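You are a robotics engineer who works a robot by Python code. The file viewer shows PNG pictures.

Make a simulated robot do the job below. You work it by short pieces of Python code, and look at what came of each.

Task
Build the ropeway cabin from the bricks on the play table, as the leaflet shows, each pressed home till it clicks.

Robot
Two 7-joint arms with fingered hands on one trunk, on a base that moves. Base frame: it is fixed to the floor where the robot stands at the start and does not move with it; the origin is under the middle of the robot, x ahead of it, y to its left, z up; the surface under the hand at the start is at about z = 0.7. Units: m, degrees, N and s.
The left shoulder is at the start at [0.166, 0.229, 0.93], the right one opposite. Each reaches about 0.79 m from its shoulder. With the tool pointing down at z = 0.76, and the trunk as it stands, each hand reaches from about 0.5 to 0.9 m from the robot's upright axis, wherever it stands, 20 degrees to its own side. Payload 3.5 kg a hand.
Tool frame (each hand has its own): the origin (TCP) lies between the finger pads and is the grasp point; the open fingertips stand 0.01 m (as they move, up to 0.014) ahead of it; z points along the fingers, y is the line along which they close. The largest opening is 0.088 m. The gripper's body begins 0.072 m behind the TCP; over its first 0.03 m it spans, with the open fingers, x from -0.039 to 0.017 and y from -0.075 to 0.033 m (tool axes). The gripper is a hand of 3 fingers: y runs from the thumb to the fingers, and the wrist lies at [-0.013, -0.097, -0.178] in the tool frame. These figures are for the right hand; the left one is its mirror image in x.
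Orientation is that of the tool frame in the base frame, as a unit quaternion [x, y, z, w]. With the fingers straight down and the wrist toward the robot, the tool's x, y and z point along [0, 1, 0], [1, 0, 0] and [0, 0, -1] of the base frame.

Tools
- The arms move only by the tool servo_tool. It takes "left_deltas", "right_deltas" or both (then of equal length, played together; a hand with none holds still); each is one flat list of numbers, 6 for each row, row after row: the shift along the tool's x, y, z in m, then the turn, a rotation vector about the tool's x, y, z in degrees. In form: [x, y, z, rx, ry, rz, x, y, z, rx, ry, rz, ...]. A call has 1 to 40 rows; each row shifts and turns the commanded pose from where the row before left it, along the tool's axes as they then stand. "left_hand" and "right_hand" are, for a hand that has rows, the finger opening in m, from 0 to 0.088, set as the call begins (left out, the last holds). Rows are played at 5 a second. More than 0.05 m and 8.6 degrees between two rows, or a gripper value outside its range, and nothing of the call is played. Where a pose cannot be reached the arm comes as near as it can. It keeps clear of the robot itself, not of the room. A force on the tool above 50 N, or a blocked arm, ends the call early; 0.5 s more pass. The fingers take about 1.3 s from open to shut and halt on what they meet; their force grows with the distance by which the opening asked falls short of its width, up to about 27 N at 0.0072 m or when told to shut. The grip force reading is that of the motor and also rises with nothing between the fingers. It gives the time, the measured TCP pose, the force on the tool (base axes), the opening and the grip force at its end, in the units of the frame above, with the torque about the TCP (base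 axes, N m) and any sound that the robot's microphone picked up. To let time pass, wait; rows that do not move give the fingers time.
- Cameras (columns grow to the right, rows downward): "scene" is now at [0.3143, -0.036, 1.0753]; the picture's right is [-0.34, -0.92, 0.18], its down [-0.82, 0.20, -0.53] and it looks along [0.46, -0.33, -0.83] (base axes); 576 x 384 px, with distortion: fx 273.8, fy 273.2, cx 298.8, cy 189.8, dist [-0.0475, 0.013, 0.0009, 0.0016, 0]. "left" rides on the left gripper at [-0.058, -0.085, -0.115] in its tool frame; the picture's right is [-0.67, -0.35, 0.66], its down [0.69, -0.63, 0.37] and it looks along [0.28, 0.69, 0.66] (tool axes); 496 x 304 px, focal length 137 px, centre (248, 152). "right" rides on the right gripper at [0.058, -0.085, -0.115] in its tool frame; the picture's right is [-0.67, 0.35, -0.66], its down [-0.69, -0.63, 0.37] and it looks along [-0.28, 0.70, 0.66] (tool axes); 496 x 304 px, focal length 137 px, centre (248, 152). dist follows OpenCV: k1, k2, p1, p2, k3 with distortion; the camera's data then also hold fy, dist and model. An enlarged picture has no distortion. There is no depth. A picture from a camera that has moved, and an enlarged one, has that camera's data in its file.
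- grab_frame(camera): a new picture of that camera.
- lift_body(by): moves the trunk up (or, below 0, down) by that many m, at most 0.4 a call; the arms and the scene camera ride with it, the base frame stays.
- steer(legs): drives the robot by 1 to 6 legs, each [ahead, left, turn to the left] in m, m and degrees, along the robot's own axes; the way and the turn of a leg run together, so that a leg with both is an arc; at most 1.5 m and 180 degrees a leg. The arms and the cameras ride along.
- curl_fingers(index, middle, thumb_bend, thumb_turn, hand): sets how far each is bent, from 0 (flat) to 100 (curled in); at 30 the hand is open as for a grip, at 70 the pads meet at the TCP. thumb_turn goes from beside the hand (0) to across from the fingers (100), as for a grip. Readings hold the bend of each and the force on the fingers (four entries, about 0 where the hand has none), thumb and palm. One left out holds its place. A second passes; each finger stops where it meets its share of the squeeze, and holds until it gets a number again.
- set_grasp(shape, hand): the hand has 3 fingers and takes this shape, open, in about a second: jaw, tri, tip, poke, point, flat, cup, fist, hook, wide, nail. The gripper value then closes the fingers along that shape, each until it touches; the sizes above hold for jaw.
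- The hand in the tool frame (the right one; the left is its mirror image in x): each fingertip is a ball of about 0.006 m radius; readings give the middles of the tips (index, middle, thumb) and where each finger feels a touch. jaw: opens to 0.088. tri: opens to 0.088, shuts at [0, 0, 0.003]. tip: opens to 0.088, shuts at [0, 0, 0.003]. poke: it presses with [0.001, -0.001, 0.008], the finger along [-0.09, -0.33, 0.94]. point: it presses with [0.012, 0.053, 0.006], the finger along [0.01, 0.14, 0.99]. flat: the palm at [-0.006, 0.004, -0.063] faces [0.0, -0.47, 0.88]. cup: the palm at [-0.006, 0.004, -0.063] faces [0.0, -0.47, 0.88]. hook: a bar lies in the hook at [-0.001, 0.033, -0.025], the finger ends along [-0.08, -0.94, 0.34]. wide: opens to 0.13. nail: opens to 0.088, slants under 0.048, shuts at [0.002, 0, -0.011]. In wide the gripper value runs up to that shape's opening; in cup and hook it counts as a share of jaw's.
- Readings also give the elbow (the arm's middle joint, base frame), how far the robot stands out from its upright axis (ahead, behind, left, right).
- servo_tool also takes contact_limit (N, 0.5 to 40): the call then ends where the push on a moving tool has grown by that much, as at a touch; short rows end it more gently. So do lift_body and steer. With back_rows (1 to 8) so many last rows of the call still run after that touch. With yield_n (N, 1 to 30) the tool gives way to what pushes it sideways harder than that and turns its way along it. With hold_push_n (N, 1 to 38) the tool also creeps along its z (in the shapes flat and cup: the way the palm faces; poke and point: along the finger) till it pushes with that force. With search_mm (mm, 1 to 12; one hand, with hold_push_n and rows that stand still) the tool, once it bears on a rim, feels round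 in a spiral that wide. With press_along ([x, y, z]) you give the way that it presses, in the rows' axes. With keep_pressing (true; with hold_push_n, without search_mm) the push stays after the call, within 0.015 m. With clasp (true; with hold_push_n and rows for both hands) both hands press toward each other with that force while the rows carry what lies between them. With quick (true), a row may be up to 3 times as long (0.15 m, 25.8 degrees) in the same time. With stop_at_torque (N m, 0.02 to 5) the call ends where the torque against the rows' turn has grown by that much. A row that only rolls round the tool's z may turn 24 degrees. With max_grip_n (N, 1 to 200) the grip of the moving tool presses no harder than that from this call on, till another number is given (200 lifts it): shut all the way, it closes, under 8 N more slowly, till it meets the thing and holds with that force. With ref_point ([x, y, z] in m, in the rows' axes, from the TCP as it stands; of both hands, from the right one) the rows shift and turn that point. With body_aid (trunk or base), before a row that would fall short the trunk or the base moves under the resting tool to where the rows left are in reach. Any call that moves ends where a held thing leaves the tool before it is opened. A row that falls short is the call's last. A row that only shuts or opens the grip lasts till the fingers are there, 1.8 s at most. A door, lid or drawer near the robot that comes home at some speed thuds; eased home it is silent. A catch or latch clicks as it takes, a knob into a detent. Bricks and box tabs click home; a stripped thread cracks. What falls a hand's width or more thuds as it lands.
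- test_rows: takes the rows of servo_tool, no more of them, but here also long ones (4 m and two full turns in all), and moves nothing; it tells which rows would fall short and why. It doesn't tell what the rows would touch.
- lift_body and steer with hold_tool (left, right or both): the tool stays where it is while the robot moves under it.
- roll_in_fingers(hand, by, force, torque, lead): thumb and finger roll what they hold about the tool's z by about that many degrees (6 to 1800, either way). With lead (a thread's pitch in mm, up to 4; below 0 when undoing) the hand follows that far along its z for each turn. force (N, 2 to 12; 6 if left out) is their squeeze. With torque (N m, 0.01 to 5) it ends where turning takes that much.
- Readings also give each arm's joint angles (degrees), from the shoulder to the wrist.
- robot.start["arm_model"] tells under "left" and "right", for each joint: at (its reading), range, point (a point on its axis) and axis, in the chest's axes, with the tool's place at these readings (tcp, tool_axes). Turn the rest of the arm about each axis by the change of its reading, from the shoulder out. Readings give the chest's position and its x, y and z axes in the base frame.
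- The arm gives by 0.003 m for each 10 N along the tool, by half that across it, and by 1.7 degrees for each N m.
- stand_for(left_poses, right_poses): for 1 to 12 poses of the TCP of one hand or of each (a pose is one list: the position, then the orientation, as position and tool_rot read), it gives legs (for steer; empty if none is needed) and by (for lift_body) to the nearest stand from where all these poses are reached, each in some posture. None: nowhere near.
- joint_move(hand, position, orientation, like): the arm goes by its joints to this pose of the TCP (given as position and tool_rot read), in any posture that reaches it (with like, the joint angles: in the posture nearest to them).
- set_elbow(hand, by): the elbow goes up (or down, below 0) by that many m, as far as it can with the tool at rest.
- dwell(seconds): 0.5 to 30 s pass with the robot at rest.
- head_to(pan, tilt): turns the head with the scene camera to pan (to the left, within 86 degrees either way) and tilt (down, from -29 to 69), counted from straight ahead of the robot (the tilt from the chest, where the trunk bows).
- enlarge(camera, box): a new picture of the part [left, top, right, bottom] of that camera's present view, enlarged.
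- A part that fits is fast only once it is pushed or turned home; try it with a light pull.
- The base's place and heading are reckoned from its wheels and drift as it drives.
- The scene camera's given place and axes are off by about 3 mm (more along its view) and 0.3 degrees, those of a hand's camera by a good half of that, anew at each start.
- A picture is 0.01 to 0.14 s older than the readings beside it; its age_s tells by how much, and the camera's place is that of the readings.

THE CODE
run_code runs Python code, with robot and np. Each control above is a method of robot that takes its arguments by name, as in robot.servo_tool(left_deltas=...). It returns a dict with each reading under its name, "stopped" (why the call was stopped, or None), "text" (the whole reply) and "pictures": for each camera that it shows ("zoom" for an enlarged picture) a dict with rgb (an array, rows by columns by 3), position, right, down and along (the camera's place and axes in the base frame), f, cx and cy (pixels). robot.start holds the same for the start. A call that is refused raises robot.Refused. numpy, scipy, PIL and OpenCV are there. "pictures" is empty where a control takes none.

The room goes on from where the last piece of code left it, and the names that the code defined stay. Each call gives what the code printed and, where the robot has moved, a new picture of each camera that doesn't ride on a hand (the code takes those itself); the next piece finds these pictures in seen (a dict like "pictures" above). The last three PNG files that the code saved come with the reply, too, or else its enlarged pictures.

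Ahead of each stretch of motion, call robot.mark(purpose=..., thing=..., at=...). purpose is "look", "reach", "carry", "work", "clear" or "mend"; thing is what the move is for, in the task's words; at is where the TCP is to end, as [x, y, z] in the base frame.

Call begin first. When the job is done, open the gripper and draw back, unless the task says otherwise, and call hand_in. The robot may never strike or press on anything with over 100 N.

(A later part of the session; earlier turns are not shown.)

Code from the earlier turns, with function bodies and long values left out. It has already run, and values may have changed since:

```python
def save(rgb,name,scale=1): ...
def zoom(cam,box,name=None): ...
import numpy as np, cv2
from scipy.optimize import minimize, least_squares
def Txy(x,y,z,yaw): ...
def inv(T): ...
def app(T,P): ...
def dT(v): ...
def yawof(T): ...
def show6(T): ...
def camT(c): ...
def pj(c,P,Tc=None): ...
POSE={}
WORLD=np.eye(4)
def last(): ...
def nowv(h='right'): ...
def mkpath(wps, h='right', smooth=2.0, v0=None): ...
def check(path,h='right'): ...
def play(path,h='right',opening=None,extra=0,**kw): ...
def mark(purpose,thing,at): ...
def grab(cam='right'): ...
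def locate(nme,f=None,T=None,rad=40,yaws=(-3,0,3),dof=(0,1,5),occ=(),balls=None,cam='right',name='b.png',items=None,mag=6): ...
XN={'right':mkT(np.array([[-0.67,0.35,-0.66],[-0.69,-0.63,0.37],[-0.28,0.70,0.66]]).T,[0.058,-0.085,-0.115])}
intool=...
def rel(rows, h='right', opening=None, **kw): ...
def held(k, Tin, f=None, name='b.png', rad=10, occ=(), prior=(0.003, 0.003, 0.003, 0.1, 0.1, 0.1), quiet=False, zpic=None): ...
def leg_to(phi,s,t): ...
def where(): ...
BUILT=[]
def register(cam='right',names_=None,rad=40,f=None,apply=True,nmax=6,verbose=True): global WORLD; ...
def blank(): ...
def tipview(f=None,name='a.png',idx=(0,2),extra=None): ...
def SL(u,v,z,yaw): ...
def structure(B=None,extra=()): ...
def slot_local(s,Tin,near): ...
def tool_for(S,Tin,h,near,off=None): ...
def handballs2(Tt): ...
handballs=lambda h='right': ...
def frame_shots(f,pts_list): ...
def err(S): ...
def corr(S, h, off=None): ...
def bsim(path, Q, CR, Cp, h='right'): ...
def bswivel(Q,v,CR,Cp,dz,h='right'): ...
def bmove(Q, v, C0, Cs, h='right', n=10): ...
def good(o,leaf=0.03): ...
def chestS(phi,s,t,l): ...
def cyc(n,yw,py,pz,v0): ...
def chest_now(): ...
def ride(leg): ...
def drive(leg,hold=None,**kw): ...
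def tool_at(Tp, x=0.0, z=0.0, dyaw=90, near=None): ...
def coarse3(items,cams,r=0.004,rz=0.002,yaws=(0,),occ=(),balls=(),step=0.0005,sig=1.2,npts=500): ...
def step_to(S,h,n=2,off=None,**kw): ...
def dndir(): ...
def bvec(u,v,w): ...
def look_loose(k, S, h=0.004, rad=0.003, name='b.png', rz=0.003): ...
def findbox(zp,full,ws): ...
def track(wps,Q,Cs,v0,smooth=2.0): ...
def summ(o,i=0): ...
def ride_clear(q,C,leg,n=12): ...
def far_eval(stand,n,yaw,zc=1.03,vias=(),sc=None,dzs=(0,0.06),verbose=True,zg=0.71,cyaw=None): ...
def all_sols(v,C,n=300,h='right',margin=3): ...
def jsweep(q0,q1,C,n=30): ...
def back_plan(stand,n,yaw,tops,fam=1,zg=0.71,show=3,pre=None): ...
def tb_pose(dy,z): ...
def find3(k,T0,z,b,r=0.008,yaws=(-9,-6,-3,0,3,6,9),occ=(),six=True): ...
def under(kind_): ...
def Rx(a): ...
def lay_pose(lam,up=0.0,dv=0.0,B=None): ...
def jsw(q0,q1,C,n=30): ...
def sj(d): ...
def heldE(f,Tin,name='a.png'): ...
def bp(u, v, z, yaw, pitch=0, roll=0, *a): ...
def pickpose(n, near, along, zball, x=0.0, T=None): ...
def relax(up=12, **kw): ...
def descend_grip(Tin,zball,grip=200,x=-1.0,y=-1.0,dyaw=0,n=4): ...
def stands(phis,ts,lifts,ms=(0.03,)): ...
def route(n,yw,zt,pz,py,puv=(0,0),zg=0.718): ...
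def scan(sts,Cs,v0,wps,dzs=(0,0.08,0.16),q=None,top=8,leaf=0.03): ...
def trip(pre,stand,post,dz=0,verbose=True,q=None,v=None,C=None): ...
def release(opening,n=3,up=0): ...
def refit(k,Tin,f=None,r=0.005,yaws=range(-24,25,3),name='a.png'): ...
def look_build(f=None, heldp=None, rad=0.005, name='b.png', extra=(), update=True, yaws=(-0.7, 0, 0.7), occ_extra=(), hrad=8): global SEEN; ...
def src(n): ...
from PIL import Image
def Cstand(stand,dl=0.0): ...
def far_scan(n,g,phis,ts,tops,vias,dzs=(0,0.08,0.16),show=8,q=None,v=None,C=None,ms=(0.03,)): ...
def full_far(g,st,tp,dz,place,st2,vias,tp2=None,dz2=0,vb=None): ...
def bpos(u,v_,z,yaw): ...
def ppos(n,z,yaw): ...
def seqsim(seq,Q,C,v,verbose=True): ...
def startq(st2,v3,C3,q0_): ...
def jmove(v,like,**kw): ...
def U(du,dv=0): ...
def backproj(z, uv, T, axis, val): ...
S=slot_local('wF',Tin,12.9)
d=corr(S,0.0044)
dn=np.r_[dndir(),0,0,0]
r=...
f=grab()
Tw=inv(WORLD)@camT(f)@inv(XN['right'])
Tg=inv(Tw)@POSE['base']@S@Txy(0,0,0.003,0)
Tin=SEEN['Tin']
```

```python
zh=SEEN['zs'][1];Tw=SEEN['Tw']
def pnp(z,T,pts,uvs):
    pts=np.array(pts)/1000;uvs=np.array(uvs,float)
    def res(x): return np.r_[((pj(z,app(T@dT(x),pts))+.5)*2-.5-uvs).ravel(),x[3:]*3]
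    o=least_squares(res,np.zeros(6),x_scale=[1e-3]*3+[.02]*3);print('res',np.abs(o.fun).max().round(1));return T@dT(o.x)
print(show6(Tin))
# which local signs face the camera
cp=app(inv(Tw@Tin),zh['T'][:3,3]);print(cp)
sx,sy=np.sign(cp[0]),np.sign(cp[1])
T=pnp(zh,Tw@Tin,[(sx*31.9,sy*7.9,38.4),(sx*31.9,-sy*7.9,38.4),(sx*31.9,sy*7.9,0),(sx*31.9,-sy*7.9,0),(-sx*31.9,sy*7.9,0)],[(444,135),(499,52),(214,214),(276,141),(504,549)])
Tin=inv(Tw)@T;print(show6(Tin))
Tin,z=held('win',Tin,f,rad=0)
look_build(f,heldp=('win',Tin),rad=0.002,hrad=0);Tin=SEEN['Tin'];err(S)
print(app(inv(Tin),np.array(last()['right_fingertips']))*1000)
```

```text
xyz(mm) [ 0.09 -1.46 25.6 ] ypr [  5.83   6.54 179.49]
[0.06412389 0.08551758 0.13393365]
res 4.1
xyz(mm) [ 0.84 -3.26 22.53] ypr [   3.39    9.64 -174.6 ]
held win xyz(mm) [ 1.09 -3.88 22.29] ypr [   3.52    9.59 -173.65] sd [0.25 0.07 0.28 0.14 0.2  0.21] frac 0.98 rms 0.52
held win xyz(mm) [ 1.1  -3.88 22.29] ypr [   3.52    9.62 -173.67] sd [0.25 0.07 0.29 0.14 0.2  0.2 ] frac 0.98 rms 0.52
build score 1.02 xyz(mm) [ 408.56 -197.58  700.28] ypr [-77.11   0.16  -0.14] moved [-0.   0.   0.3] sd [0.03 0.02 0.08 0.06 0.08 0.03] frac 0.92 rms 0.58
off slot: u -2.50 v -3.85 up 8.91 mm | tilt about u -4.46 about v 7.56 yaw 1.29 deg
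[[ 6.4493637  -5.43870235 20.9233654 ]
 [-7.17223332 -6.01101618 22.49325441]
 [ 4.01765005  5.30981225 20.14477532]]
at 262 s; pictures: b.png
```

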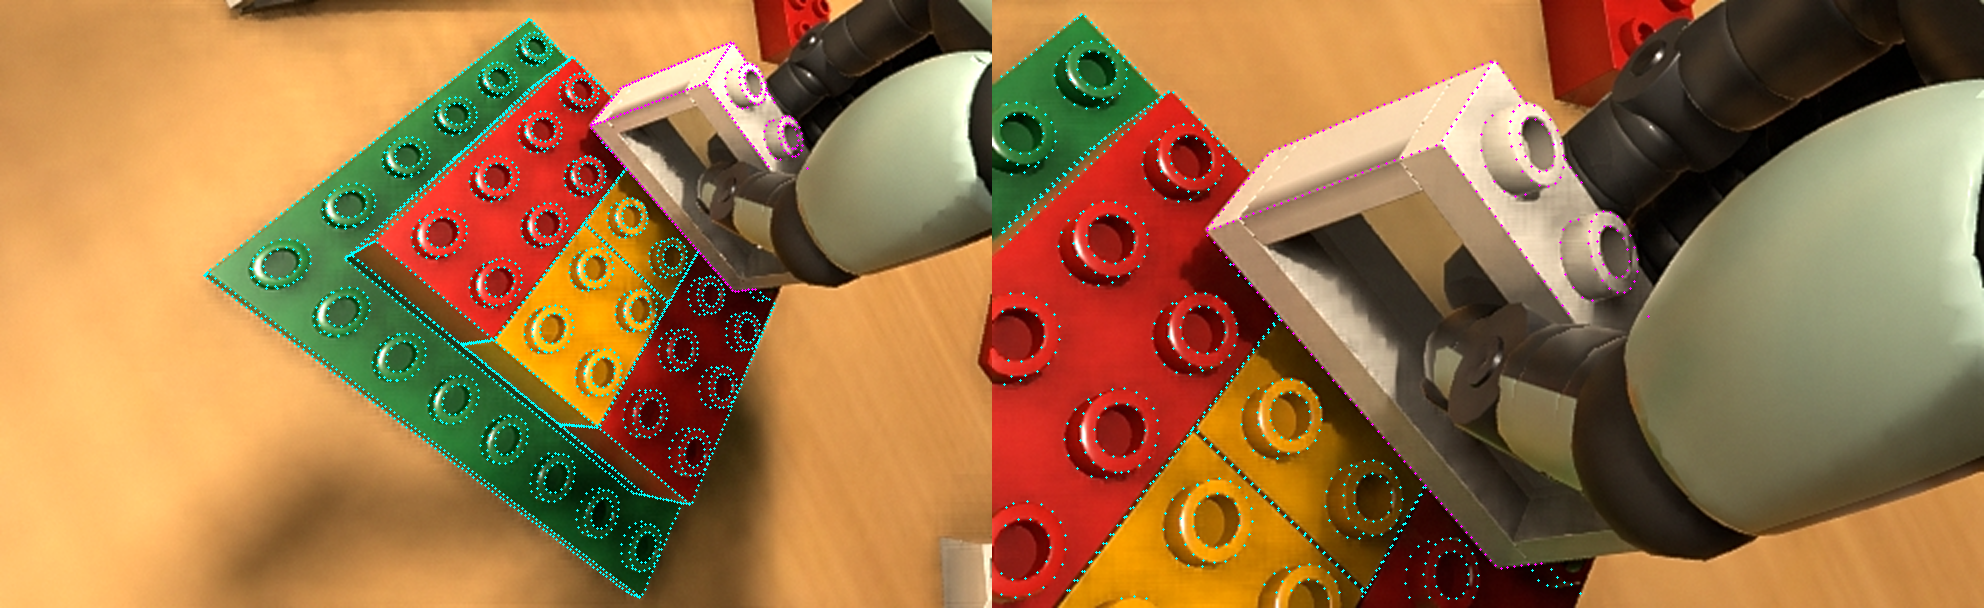

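```python
mark('mend','first window',nowv()[:3])
r=step_to(S,0.0062,n=3)
look_build(heldp=('win',Tin),rad=0.003,hrad=4);Tin=SEEN['Tin'];err(S)
```

```text
t=263.2 stop=None | tcp [ 432.4 -189.7  758.4] ypr [15.24 -5.3  -9.83] | F [-0.3, 0.0, 1.3] M [-0.03, 0.02, -0.03] | open 0.0042 grip 16.3 ff [8.3, 4.6, 0.0, 0.0, 13.5, 0.0]
   q [51.3, 49.4, -50.4, 101.7, 45.0, -83.9, 79.2] elbow [0.1781, -0.4557, 0.9477] clear [0.05, 0.105, 0.212] chest [-0.1503, -0.1001, 1.0965] tips [[0.0036, 0.004, 0.0013], [-0.0101, 0.0039, 0.0021], [0.0018, -0.0069, 0.0013]]
   * right_touch : [[0.0049, 0.0083, -0.009], [-0.0095, -0.0014, 0.0026], [0.001, -0.0044, -0.0039]]
   * right joints allow a turn about the tool's z of : [120.0, -160.0]
held win xyz(mm) [ 1.49 -4.18 22.21] ypr [   4.66   10.12 -173.22] sd [0.28 0.09 0.26 0.14 0.22 0.2 ] frac 0.96 rms 0.49
build score 0.97 xyz(mm) [ 408.44 -197.65  700.39] ypr [-77.17   0.19  -0.16] moved [-0.1 -0.1  0.4] sd [0.04 0.02 0.06 0.06 0.07 0.03] frac 0.91 rms 0.56
off slot: u -0.07 v -1.07 up 4.77 mm | tilt about u -0.56 about v 0.49 yaw -1.34 deg
at 263 s; pictures: scene, b.png
```

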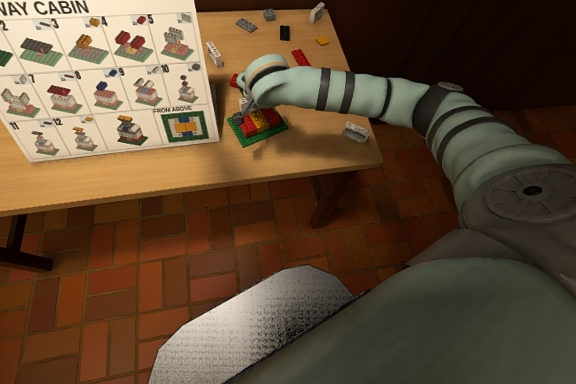

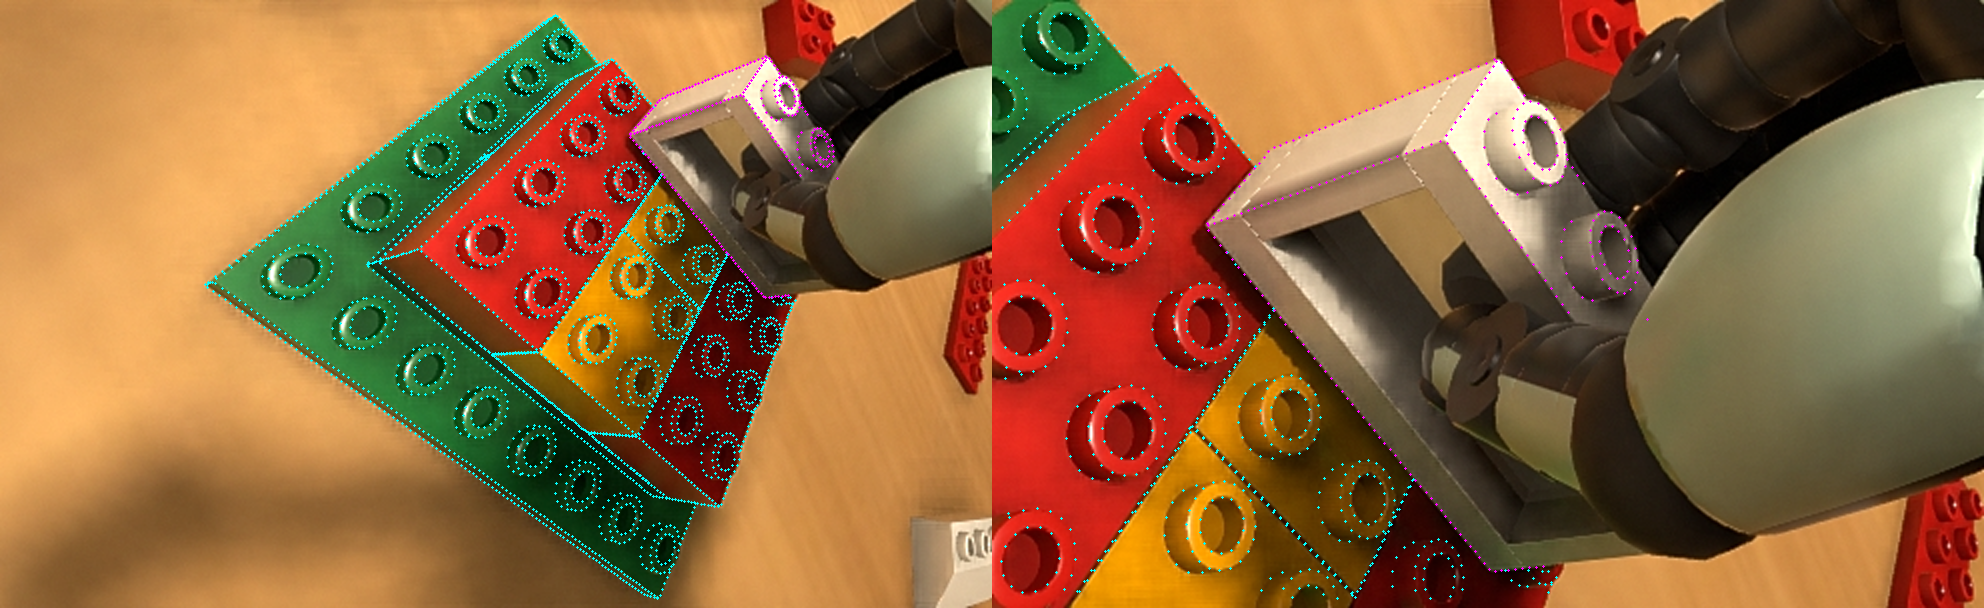

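```python
r=step_to(S,0.0055,n=2)
look_build(heldp=('win',Tin),rad=0.002,hrad=3,name='b.png');Tin=SEEN['Tin'];err(S)
```

```text
t=263.8 stop=None | tcp [ 432.8 -189.2  758.6] ypr [ 16.47  -5.95 -10.32] | F [0.3, 0.2, -0.2] M [-0.03, 0.04, 0.02] | open 0.0042 grip 16.4 ff [8.2, 5.5, 0.0, 0.1, 14.0, 0.0]
   q [51.2, 49.7, -50.8, 102.0, 44.1, -82.7, 78.1] elbow [0.1789, -0.456, 0.9461] clear [0.049, 0.105, 0.213] chest [-0.1503, -0.1003, 1.0964] tips [[0.0071, 0.002, 0.0026], [-0.0101, 0.0028, 0.003], [-0.0001, -0.0073, 0.0008]]
   * right_touch : [[0.0078, 0.0069, -0.0112], [-0.0102, 0.0004, 0.0019], [-0.0003, -0.0052, -0.0033]]
   * right joints allow a turn about the tool's z of : [120.0, -160.0]
held win xyz(mm) [ 2.09 -5.57 22.  ] ypr [  -3.6    12.21 -172.21] sd [0.31 0.1  0.28 0.15 0.22 0.19] frac 0.99 rms 0.52
build score 0.97 xyz(mm) [ 409.08 -197.72  700.13] ypr [-7.691e+01  1.500e-01 -2.000e-02] moved [ 0.6 -0.1  0.1] sd [0.04 0.02 0.06 0.06 0.07 0.03] frac 0.91 rms 0.55
off slot: u -0.15 v -1.95 up 4.98 mm | tilt about u -2.61 about v 1.13 yaw 8.11 deg
at 264 s; pictures: scene, b.png
```

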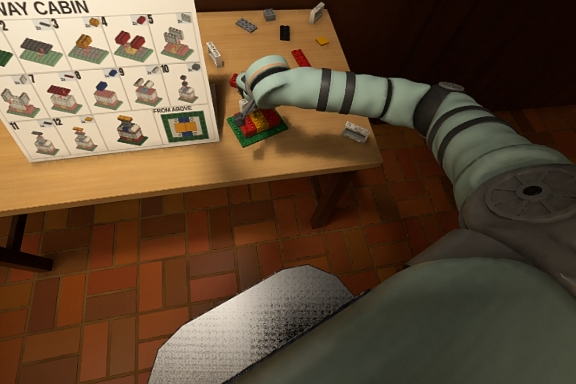

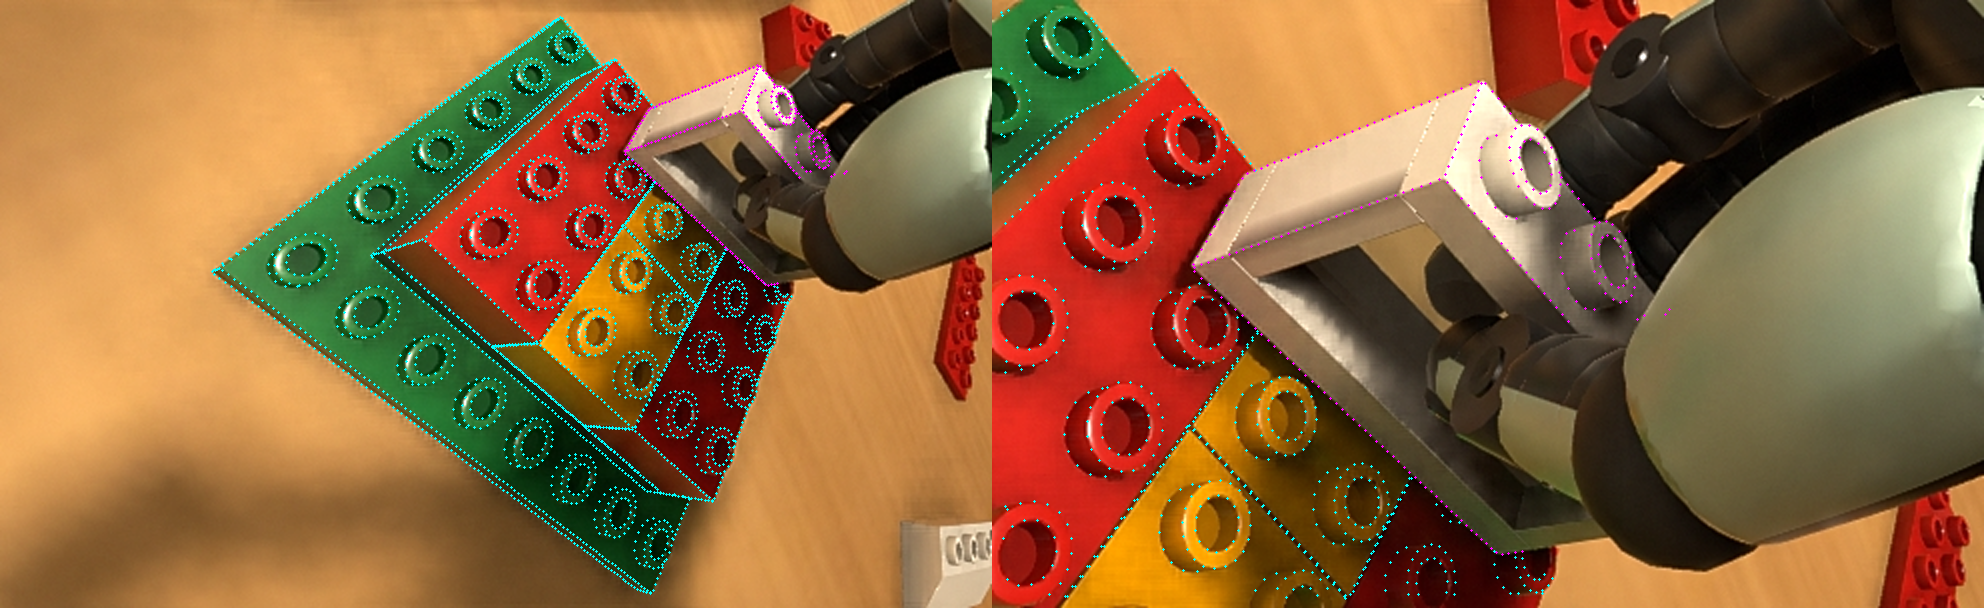

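```python
d=corr(S,0.007);print(d)
r=rel([d*0.4,d*0.4,d*0.2,d*0],opening=0.0,max_grip_n=9)
f=grab();Tin=refit('win',Tin,f,r=0.002,yaws=np.arange(-9,9.1,1.5),name=None)
look_build(f,heldp=('win',Tin),rad=0.003,hrad=0,name='b.png');Tin=SEEN['Tin'];err(S)
```

```text
[-0.54869547  1.43571066 -1.89287654 -1.02493455 -2.15438691  8.2556805 ]
t=264.7 stop=None | tcp [ 434.9 -189.8  759.6] ypr [  8.14  -8.72 -11.18] | F [0.3, 0.6, -1.0] M [-0.04, 0.02, 0.0] | open 0.0051 grip 9.3 ff [4.3, 2.8, 0.0, 0.0, 7.4, 0.0]
   q [50.3, 45.9, -49.6, 101.9, 40.4, -92.1, 87.7] elbow [0.1759, -0.4435, 0.9328] clear [0.049, 0.105, 0.205] chest [-0.1501, -0.1001, 1.0964] tips [[0.0054, 0.0045, 0.0023], [-0.0088, 0.0034, 0.003], [-0.0001, -0.0073, 0.0008]]
   * right_touch : [[0.0063, 0.0071, -0.0106], [-0.0092, 0.0002, 0.0021], [-0.0005, -0.0047, -0.0024]]
   * right joints allow a turn about the tool's z of : [110.0, -290.0]
score 0.8825194507335659
held win xyz(mm) [ 2.67 -4.57 22.24] ypr [   0.78   13.82 -172.59] sd [0.28 0.12 0.23 0.14 0.21 0.18] frac 0.99 rms 0.54
held win xyz(mm) [ 2.71 -4.6  22.17] ypr [   0.77   13.85 -172.64] sd [0.28 0.12 0.23 0.14 0.21 0.17] frac 0.99 rms 0.54
build score 0.99 xyz(mm) [ 408.77 -196.06  701.11] ypr [-77.02   0.2   -0.11] moved [-0.3  1.7  1.1] sd [0.03 0.03 0.06 0.06 0.07 0.03] frac 0.9 rms 0.59
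off slot: u -0.62 v 1.38 up 6.40 mm | tilt about u 1.54 about v 2.31 yaw -3.68 deg
at 265 s; pictures: scene, b.png
```

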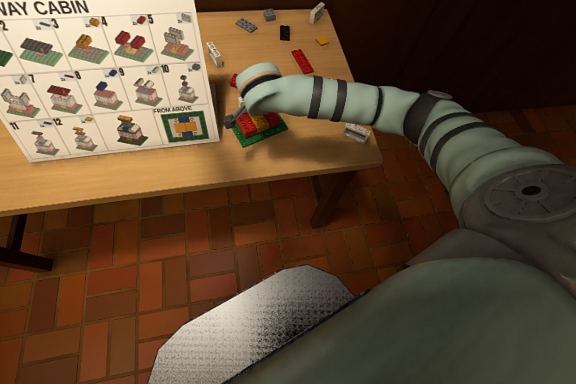

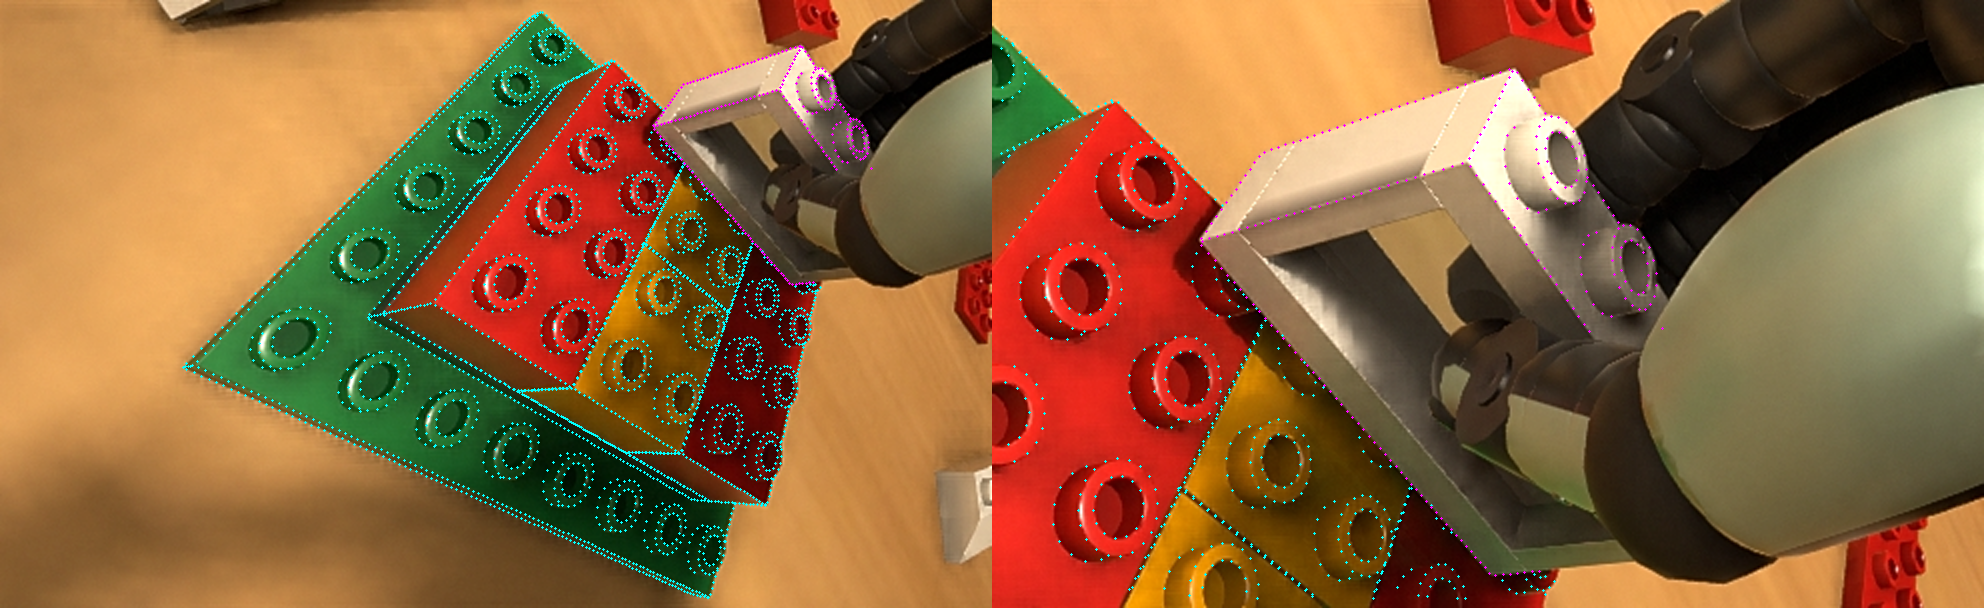

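```python
r=step_to(S,0.0054,n=2)
f=grab();look_build(f,heldp=('win',Tin),rad=0.003,hrad=3,name='b.png');Tin=SEEN['Tin'];err(S)
```

```text
t=265.4 stop=None | tcp [ 434.2 -189.4  759.9] ypr [ 11.92  -7.13 -13.77] | F [-0.8, -0.7, 0.0] M [-0.01, 0.0, 0.0] | open 0.0049 grip 8.7 ff [4.0, 2.3, 0.1, 0.0, 6.3, 0.0]
   q [51.3, 46.5, -50.7, 101.7, 41.7, -91.2, 83.4] elbow [0.1796, -0.4429, 0.9395] clear [0.045, 0.105, 0.207] chest [-0.1501, -0.1001, 1.0965] tips [[0.0054, 0.0045, 0.0023], [-0.0088, 0.0034, 0.003], [-0.0001, -0.0073, 0.0008]]
   * right_touch : [[0.0064, 0.0072, -0.0092], [-0.0085, -0.0007, 0.0018], [0.0, -0.0051, -0.0028]]
   * right joints allow a turn about the tool's z of : [110.0, -170.0]
held win xyz(mm) [ 2.68 -4.7  22.36] ypr [   0.44   13.66 -173.22] sd [0.3  0.12 0.24 0.14 0.22 0.17] frac 1.0 rms 0.54
build score 0.96 xyz(mm) [ 409.2  -197.72  701.2 ] ypr [-7.693e+01  9.000e-02 -1.000e-02] moved [ 0.4 -1.7  1.2] sd [0.04 0.03 0.06 0.06 0.07 0.03] frac 0.91 rms 0.59
off slot: u 0.77 v 0.03 up 5.56 mm | tilt about u 0.49 about v -0.45 yaw 0.08 deg
at 265 s; pictures: scene, b.png
```

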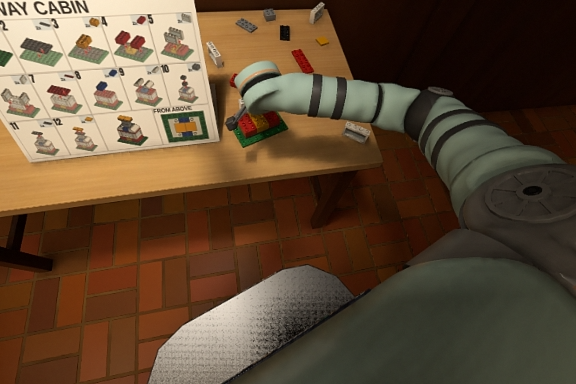

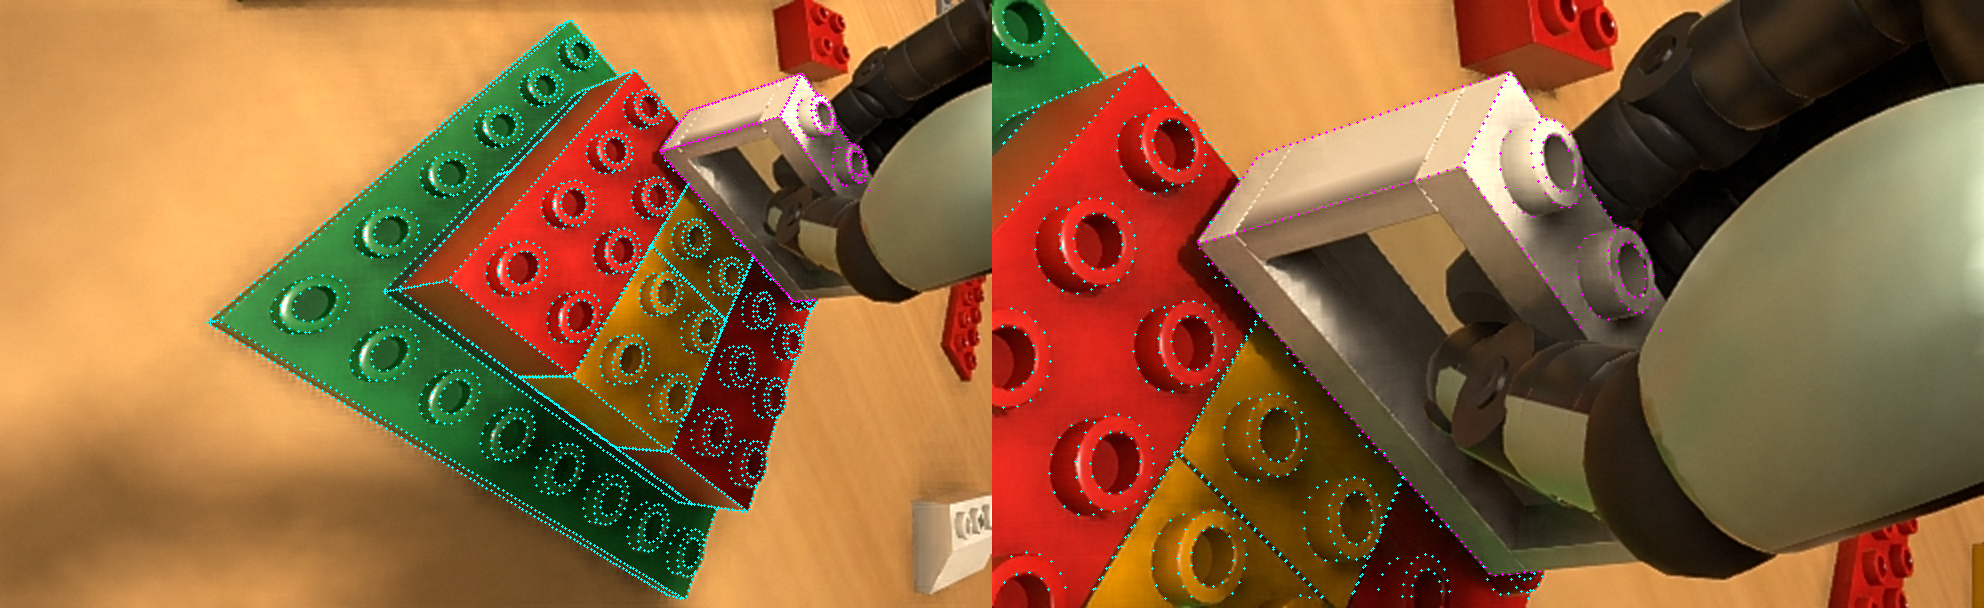

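```python
mark('work','first window',nowv()[:3]-[0,0,0.005])
d=corr(S,0.0048);dn=np.r_[dndir(),0,0,0]
r=rel([d,dn*2,dn*2,dn*2])
f=grab();look_build(f,heldp=('win',Tin),rad=0.003,hrad=8,name='b.png');Tin=SEEN['Tin'];err(S)
```

```text
t=266.5 stop=None | tcp [ 433.5 -186.7  754.7] ypr [ 11.98  -6.63 -13.72] | F [0.2, -2.6, 5.8] M [-0.02, 0.05, 0.01] | open 0.0044 grip 8.9 ff [4.4, 2.4, 0.0, 0.1, 7.8, 0.0]
   q [51.4, 46.0, -50.9, 100.5, 41.7, -90.4, 82.9] elbow [0.1811, -0.4396, 0.9339] clear [0.042, 0.1, 0.206] chest [-0.1516, -0.1005, 1.0954] tips [[0.0047, 0.0027, 0.0022], [-0.0102, 0.0046, 0.0031], [-0.0001, -0.0073, 0.0008]]
   * right_touch : [[0.0059, 0.0084, -0.0111], [-0.0108, -0.0016, 0.0018], [0.0002, -0.003, 0.0008]]
   * right joints allow a turn about the tool's z of : [110.0, -160.0]
held win xyz(mm) [ 1.6  -4.9  21.25] ypr [   0.2    13.09 -172.22] sd [0.29 0.12 0.24 0.14 0.22 0.18] frac 0.97 rms 0.54
build score 0.98 xyz(mm) [ 408.97 -197.51  699.38] ypr [-76.91   0.22  -0.18] moved [-0.2  0.2 -0.6] sd [0.04 0.03 0.06 0.05 0.07 0.03] frac 0.91 rms 0.58
off slot: u 0.33 v 0.33 up 3.08 mm | tilt about u -0.93 about v -0.85 yaw 0.17 deg
at 266 s; pictures: scene, b.png
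```

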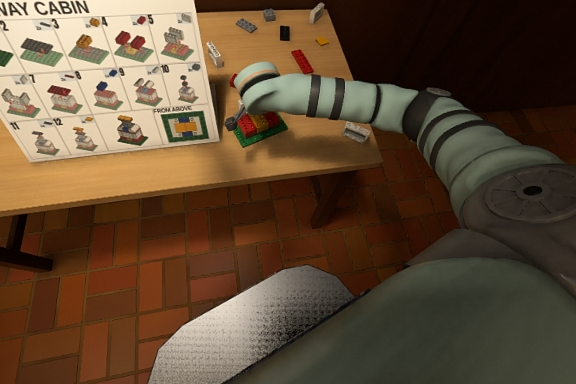

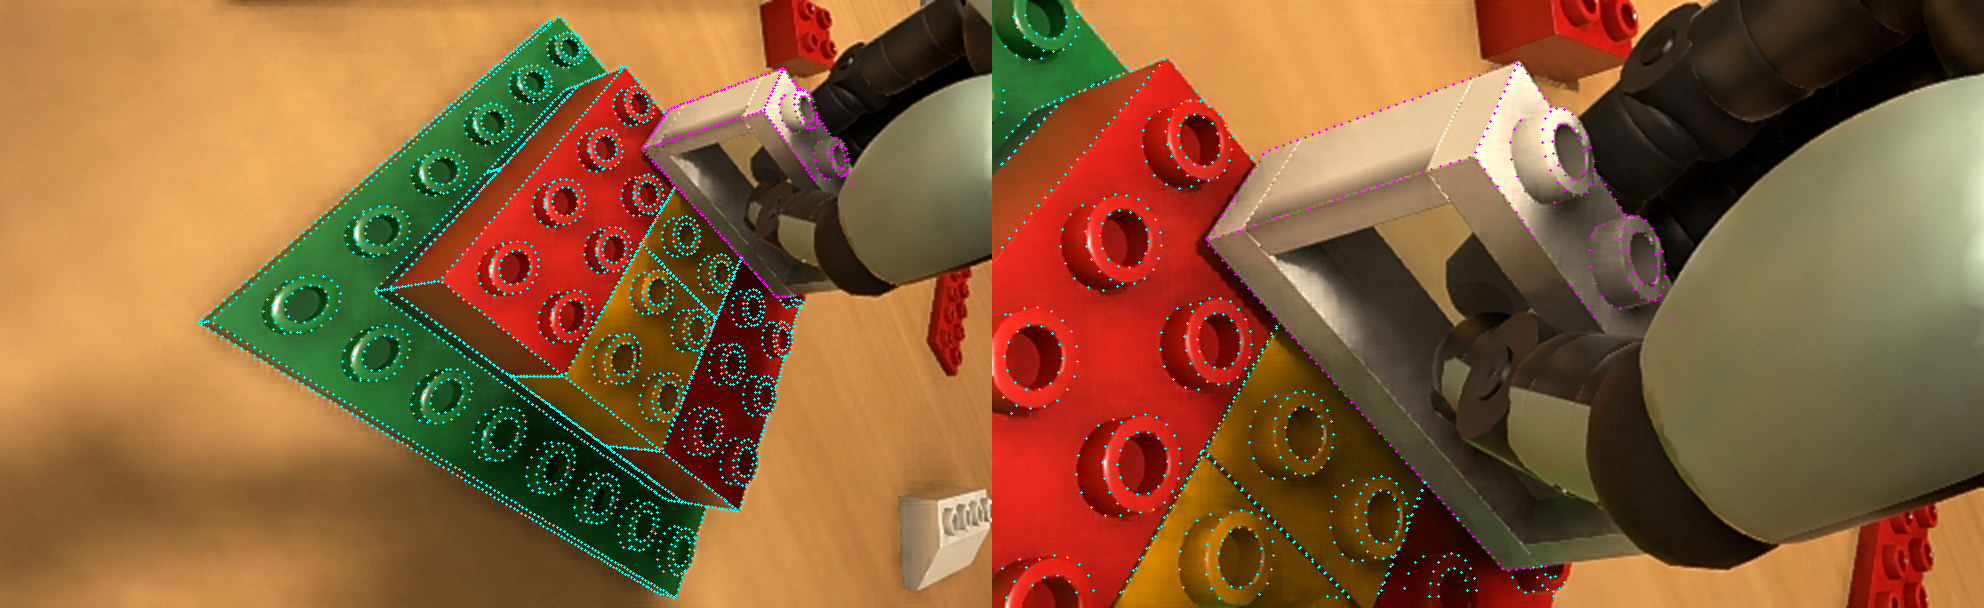

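```python
dn=np.r_[dndir(),0,0,0]
r=rel([dn*2]*4,opening=0.0,max_grip_n=14)
f=grab();look_build(f,heldp=('win',Tin),rad=0.003,hrad=10,name='b.png');Tin=SEEN['Tin'];err(S)
```

```text
t=267.5 stop=None | tcp [ 433.8 -187.5  751.1] ypr [ 11.96  -6.89 -13.67] | F [-1.0, -3.3, 12.6] M [-0.01, 0.05, 0.01] | open 0.0045 grip 13.9 ff [7.5, 4.3, 0.0, 0.1, 14.2, 0.0]
   q [51.1, 45.5, -51.2, 99.7, 40.7, -89.5, 82.8] elbow [0.1794, -0.4381, 0.934] clear [0.043, 0.097, 0.204] chest [-0.1512, -0.101, 1.0965] tips [[0.0037, 0.0024, 0.0024], [-0.009, 0.0026, 0.0039], [-0.0012, -0.0066, -0.0001]]
   * right_touch : [[0.0042, -0.0019, 0.0009], [-0.0096, 0.0004, 0.0029], [-0.001, -0.0025, -0.0001]]
   * right joints allow a turn about the tool's z of : [110.0, -150.0]
   * heard : click
held win xyz(mm) [ 0.86 -4.39 19.53] ypr [   0.21   13.63 -172.56] sd [0.32 0.13 0.25 0.15 0.24 0.19] frac 0.96 rms 0.56
build score 0.98 xyz(mm) [ 408.02 -196.42  701.23] ypr [-76.9    0.21  -0.13] moved [-0.9  1.1  1.2] sd [0.04 0.03 0.06 0.05 0.07 0.03] frac 0.92 rms 0.57
off slot: u 0.28 v 0.31 up 0.18 mm | tilt about u -0.51 about v -0.28 yaw 0.22 deg
at 267 s; pictures: scene, b.png
```

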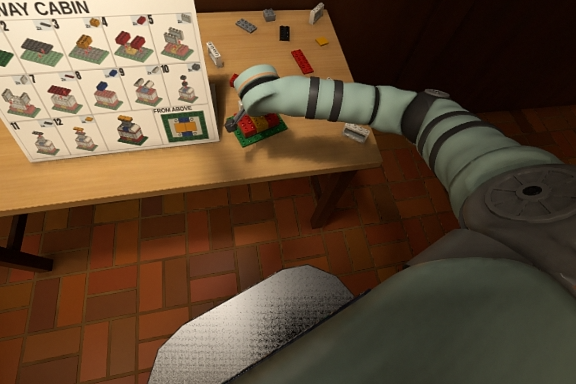

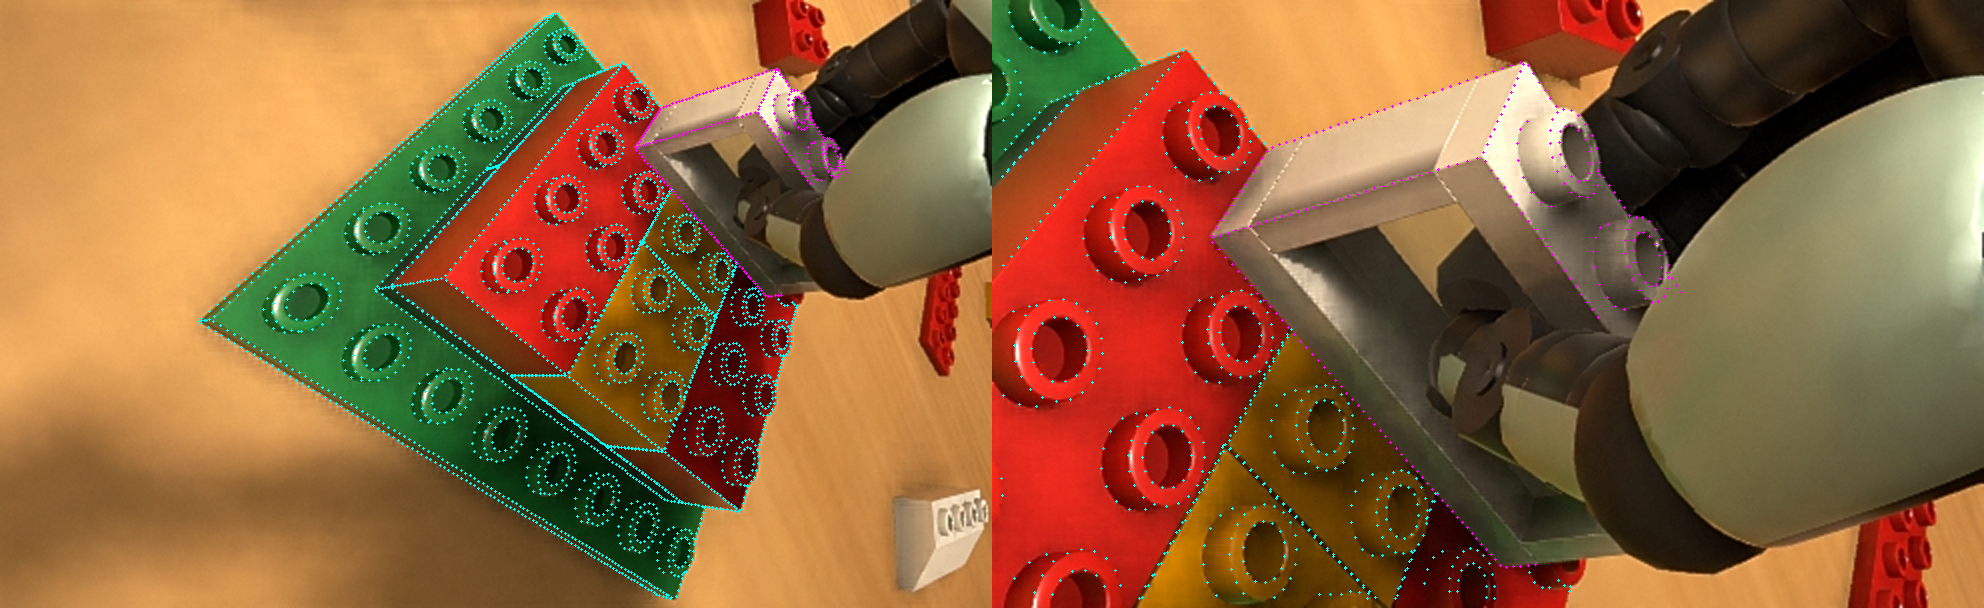

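```python
BUILT.append('wF');v=nowv();mark('clear','first window',(v[0],v[1],0.79))
b0=handballs2(np.eye(4));print(np.shape(b0));print((np.array(b0)*1000).round(1)[:40])
dn=np.r_[dndir(),0,0,0]
r=rel([-dn*2,-dn*1.5,dn*0,dn*0],opening=0.036)
print(r['stopped'])
```

```text
Traceback (most recent call last):
  File "code223", line 3, in <module>
    b0=handballs2(np.eye(4));print(np.shape(b0));print((np.array(b0)*1000).round(1)[:40])
                                   ~~~~~~~~^^^^
ValueError: setting an array element with a sequence. The requested array has an inhomogeneous shape after 2 dimensions. The detected shape was (39, 2) + inhomogeneous part.
at 267 s; pictures: none, as the robot has not moved
```

```python
print([(np.round(c*1000,1).tolist(),round(r_*1000,1)) for c,r_ in b0])
dn=np.r_[dndir(),0,0,0]
r=rel([-dn*2,-dn*1.5,dn*0,dn*0],opening=0.036)
print(r['stopped'])
f=grab();Image.fromarray(f['rgb']).resize((992,608),Image.BICUBIC).save('a.png')
zs=zoom('scene',(215,70,305,150));save(zs['rgb'],'b.png')
```

```text
[([3.7, 2.4, 2.4], np.float64(7.2)), ([3.9, 7.4, -3.5], np.float64(7.9)), ([4.1, 12.5, -9.5], np.float64(8.6)), ([4.4, 17.5, -15.4], np.float64(9.3)), ([4.6, 22.6, -21.3], np.float64(10.0)), ([4.8, 25.9, -27.1], np.float64(10.8)), ([5.0, 29.8, -33.7], np.float64(11.1)), ([5.3, 33.6, -40.3], np.float64(11.5)), ([5.5, 37.4, -46.8], np.float64(11.8)), ([5.8, 41.2, -53.4], np.float64(12.2)), ([6.0, 45.0, -60.0], np.float64(12.5)), ([-9.0, 2.6, 3.9], np.float64(7.2)), ([-8.9, 7.6, -2.2], np.float64(7.9)), ([-8.8, 12.7, -8.2], np.float64(8.6)), ([-8.7, 17.7, -14.3], np.float64(9.3)), ([-8.6, 22.7, -20.4], np.float64(10.0)), ([-8.5, 26.1, -26.3], np.float64(10.8)), ([-8.4, 29.8, -33.1], np.float64(11.1)), ([-8.3, 33.6, -39.8], np.float64(11.5)), ([-8.2, 37.4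, -46.5], np.float64(11.8)), ([-8.1, 41.2, -53.3], np.float64(12.2)), ([-8.0, 45.0, -60.0], np.float64(12.5)), ([-1.2, -6.6, -0.1], np.float64(7.2)), ([-1.1, -10.1, -4.7], np.float64(7.9)), ([-1.0, -13.6, -9.2], np.float64(8.6)), ([-0.9, -17.1, -13.8], np.float64(9.3)), ([-0.7, -20.6, -18.3], np.float64(10.0)), ([-0.6, -22.5, -22.8], np.float64(10.8)), ([-0.5, -24.6, -27.8], np.float64(11.1)), ([-0.4, -26.7, -32.9], np.float64(11.5)), ([-0.3, -28.8, -37.9], np.float64(11.8)), ([-0.1, -30.9, -43.0], np.float64(12.2)), ([0.0, -33.0, -48.0], np.float64(12.5)), ([0.0, -29.0, -57.0], 14.5), ([0.0, -24.0, -67.0], 16.0), ([0.0, -18.0, -78.0], 16.0), ([-5.0, 0.0, -85.0], 20.0), ([-5.0, 25.0, -75.0], 18.0), ([-8.0, -35.0, -100.0], 26.0)]
t=268.7 stop=None | tcp [ 434.7 -188.   747.8] ypr [ 12.    -6.58 -13.48] | F [0.5, -0.1, 0.5] M [-0.01, 0.0, 0.0] | open 0.0310 grip 0.0 ff [0.0, 0.0, 0.0, 0.0, 0.0, 0.0]
   q [50.9, 45.7, -51.1, 99.9, 40.7, -89.4, 82.8] elbow [0.1813, -0.4401, 0.936] clear [0.043, 0.093, 0.205] chest [-0.1507, -0.0996, 1.097] tips [[0.0057, 0.0217, 0.0029], [-0.0089, 0.0222, 0.0027], [-0.0003, -0.0236, 0.0019]]
   * left_mean force : [-0.18, 0.0, 0.13]
   * right_mean force : [0.08, -0.01, 0.37]
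   * right joints allow a turn about the tool's z of : [110.0, -150.0]
None
at 269 s; pictures: scene, a.png, b.png
```

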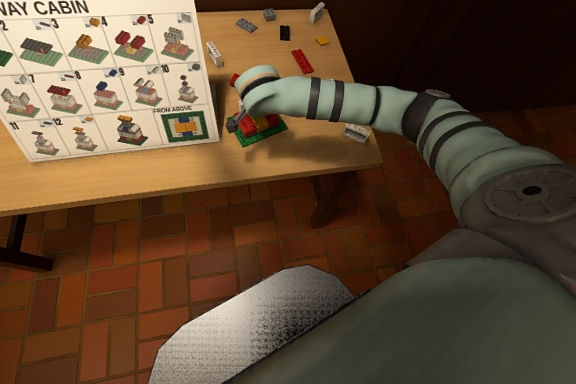

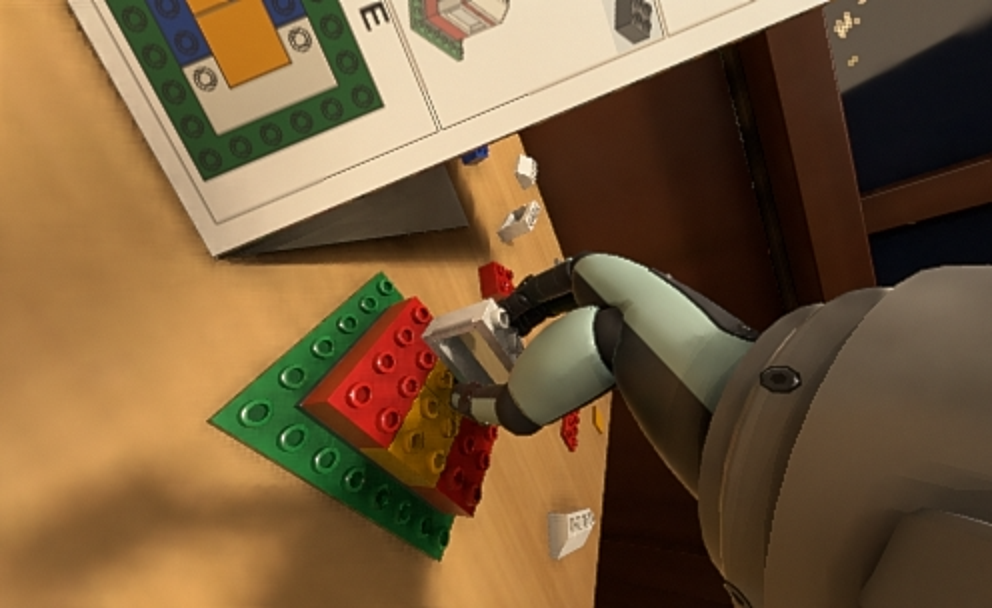

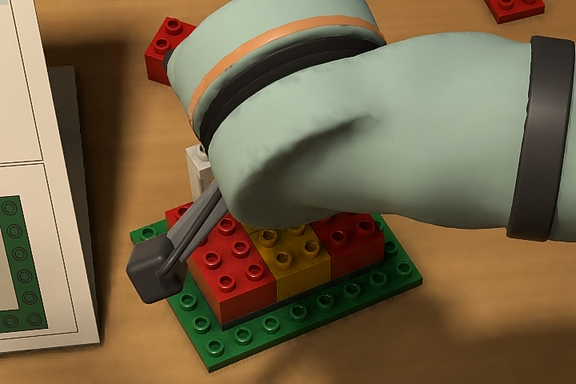

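```python
C,q=chest_now();v=nowv();Y=yawof(POSE['base'])+90
g=pickpose('win2',49,True,0.026);print(g)
seq=[('w2',[(v[0],v[1],0.795,v[3]),ppos('win2',0.785,49),tuple(g)]),
     ('wN',[ppos('win2',0.775,49),bpos(0,-30,85,Y+90),bpos(0,-24,61,Y+90)])]
seqsim(seq,q[None],C,v);
```

```text
[ 0.31168342 -0.42661805  0.729      48.86463957  0.          0.        ]
   w2 err 0.000 leaf 0.045 self 0.207 wall 0.075 mar 47 j4 30 jump 28 q [ 11.  91. -34. 105. 114. -26. -32.] elbow z 1.07 [False]
   wN err 0.000 leaf 0.061 self 0.222 wall 0.085 mar 39 j4 36 jump 9 q [ 55.  54. -46.  80. 125. -81. -45.] elbow z 0.97 [ True]
at 269 s; pictures: none, as the robot has not moved
```

```python
hov=g.copy();hov[2]=0.762
mark('reach','second window',g[:3])
v=nowv();p=mkpath([(v[0],v[1],0.785,v[3],-3,-6),(v[0]*0.75+g[0]*0.25,v[1]*0.75+g[1]*0.25,0.80,v[3]+6,0,0),ppos('win2',0.775,49),hov]);check(p)
print(np.round(np.array(p),3))
```

```text
sim: rows 10 ikerr 0.0002 leaf 0.045@0 table/wall 0.102 self 0.207 jointmargin 29(j4) q_end [ 10.  98. -33. 108. 120. -25. -33.] elbow [ 0.045 -0.609  1.105]
test: every row is in reach
[[  0.435  -0.188   0.756  12.004  -5.774 -11.799]
 [  0.431  -0.195   0.775  12.745  -3.808  -7.722]
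 [  0.419  -0.219   0.792  15.193  -1.539  -3.084]
 [  0.4    -0.255   0.796  19.812  -0.346  -0.692]
 [  0.381  -0.293   0.794  25.72    0.      0.   ]
 [  0.362  -0.33    0.789  32.142   0.      0.   ]
 [  0.343  -0.367   0.783  38.564   0.      0.   ]
 [  0.325  -0.402   0.777  44.618   0.      0.   ]
 [  0.314  -0.422   0.768  48.125   0.      0.   ]
 [  0.312  -0.427   0.762  48.865   0.      0.   ]]
at 269 s; pictures: scene
```

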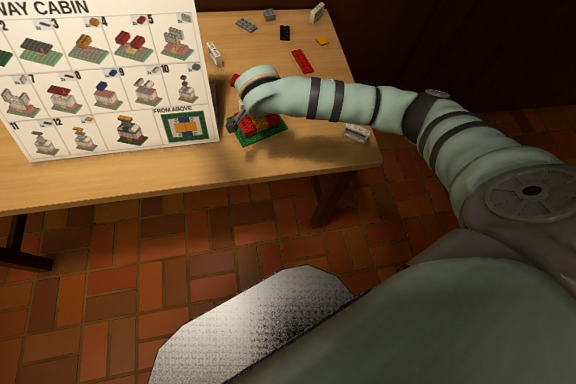

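```python
r=play(p,opening=0.080)
f=grab();T,z=locate('win2',f);Tin=intool(T,z);print(show6(Tin))
```

```text
t=271.1 stop=None | tcp [ 312.3 -428.2  764. ] ypr [48.99 -0.43  0.16] | F [-0.3, -0.2, -0.5] M [0.02, 0.02, 0.02] | open 0.0805 grip 0.0 ff [0.1, 0.0, 0.0, 0.1, 0.0, 0.1]
   q [10.7, 97.7, -33.5, 108.0, 121.7, -24.0, -35.0] elbow [0.0418, -0.6089, 1.1142] clear [0.293, 0.11, 0.263] chest [-0.1508, -0.101, 1.097] tips [[0.0054, 0.0459, 0.0026], [-0.0094, 0.0465, 0.0024], [-0.0006, -0.047, 0.0028]]
   * right joints allow a turn about the tool's z of : [0.0, -230.0]
win2 score 0.90 xyz(mm) [ 315.39 -428.78  700.  ] ypr [48.99  0.    0.  ] shift [ 3.4 -1.   0. ] frac 0.95 rms 0.5 
   6dof xyz(mm) [ 315.06 -428.86  700.75] ypr [48.93 -0.08 -0.17] sd [0.15 0.04 0.24 0.12 0.15 0.1 ] 0.39
xyz(mm) [-3.65  0.41 65.72] ypr [ 89.88  -0.57 179.88]
at 271 s; pictures: scene, b.png
```

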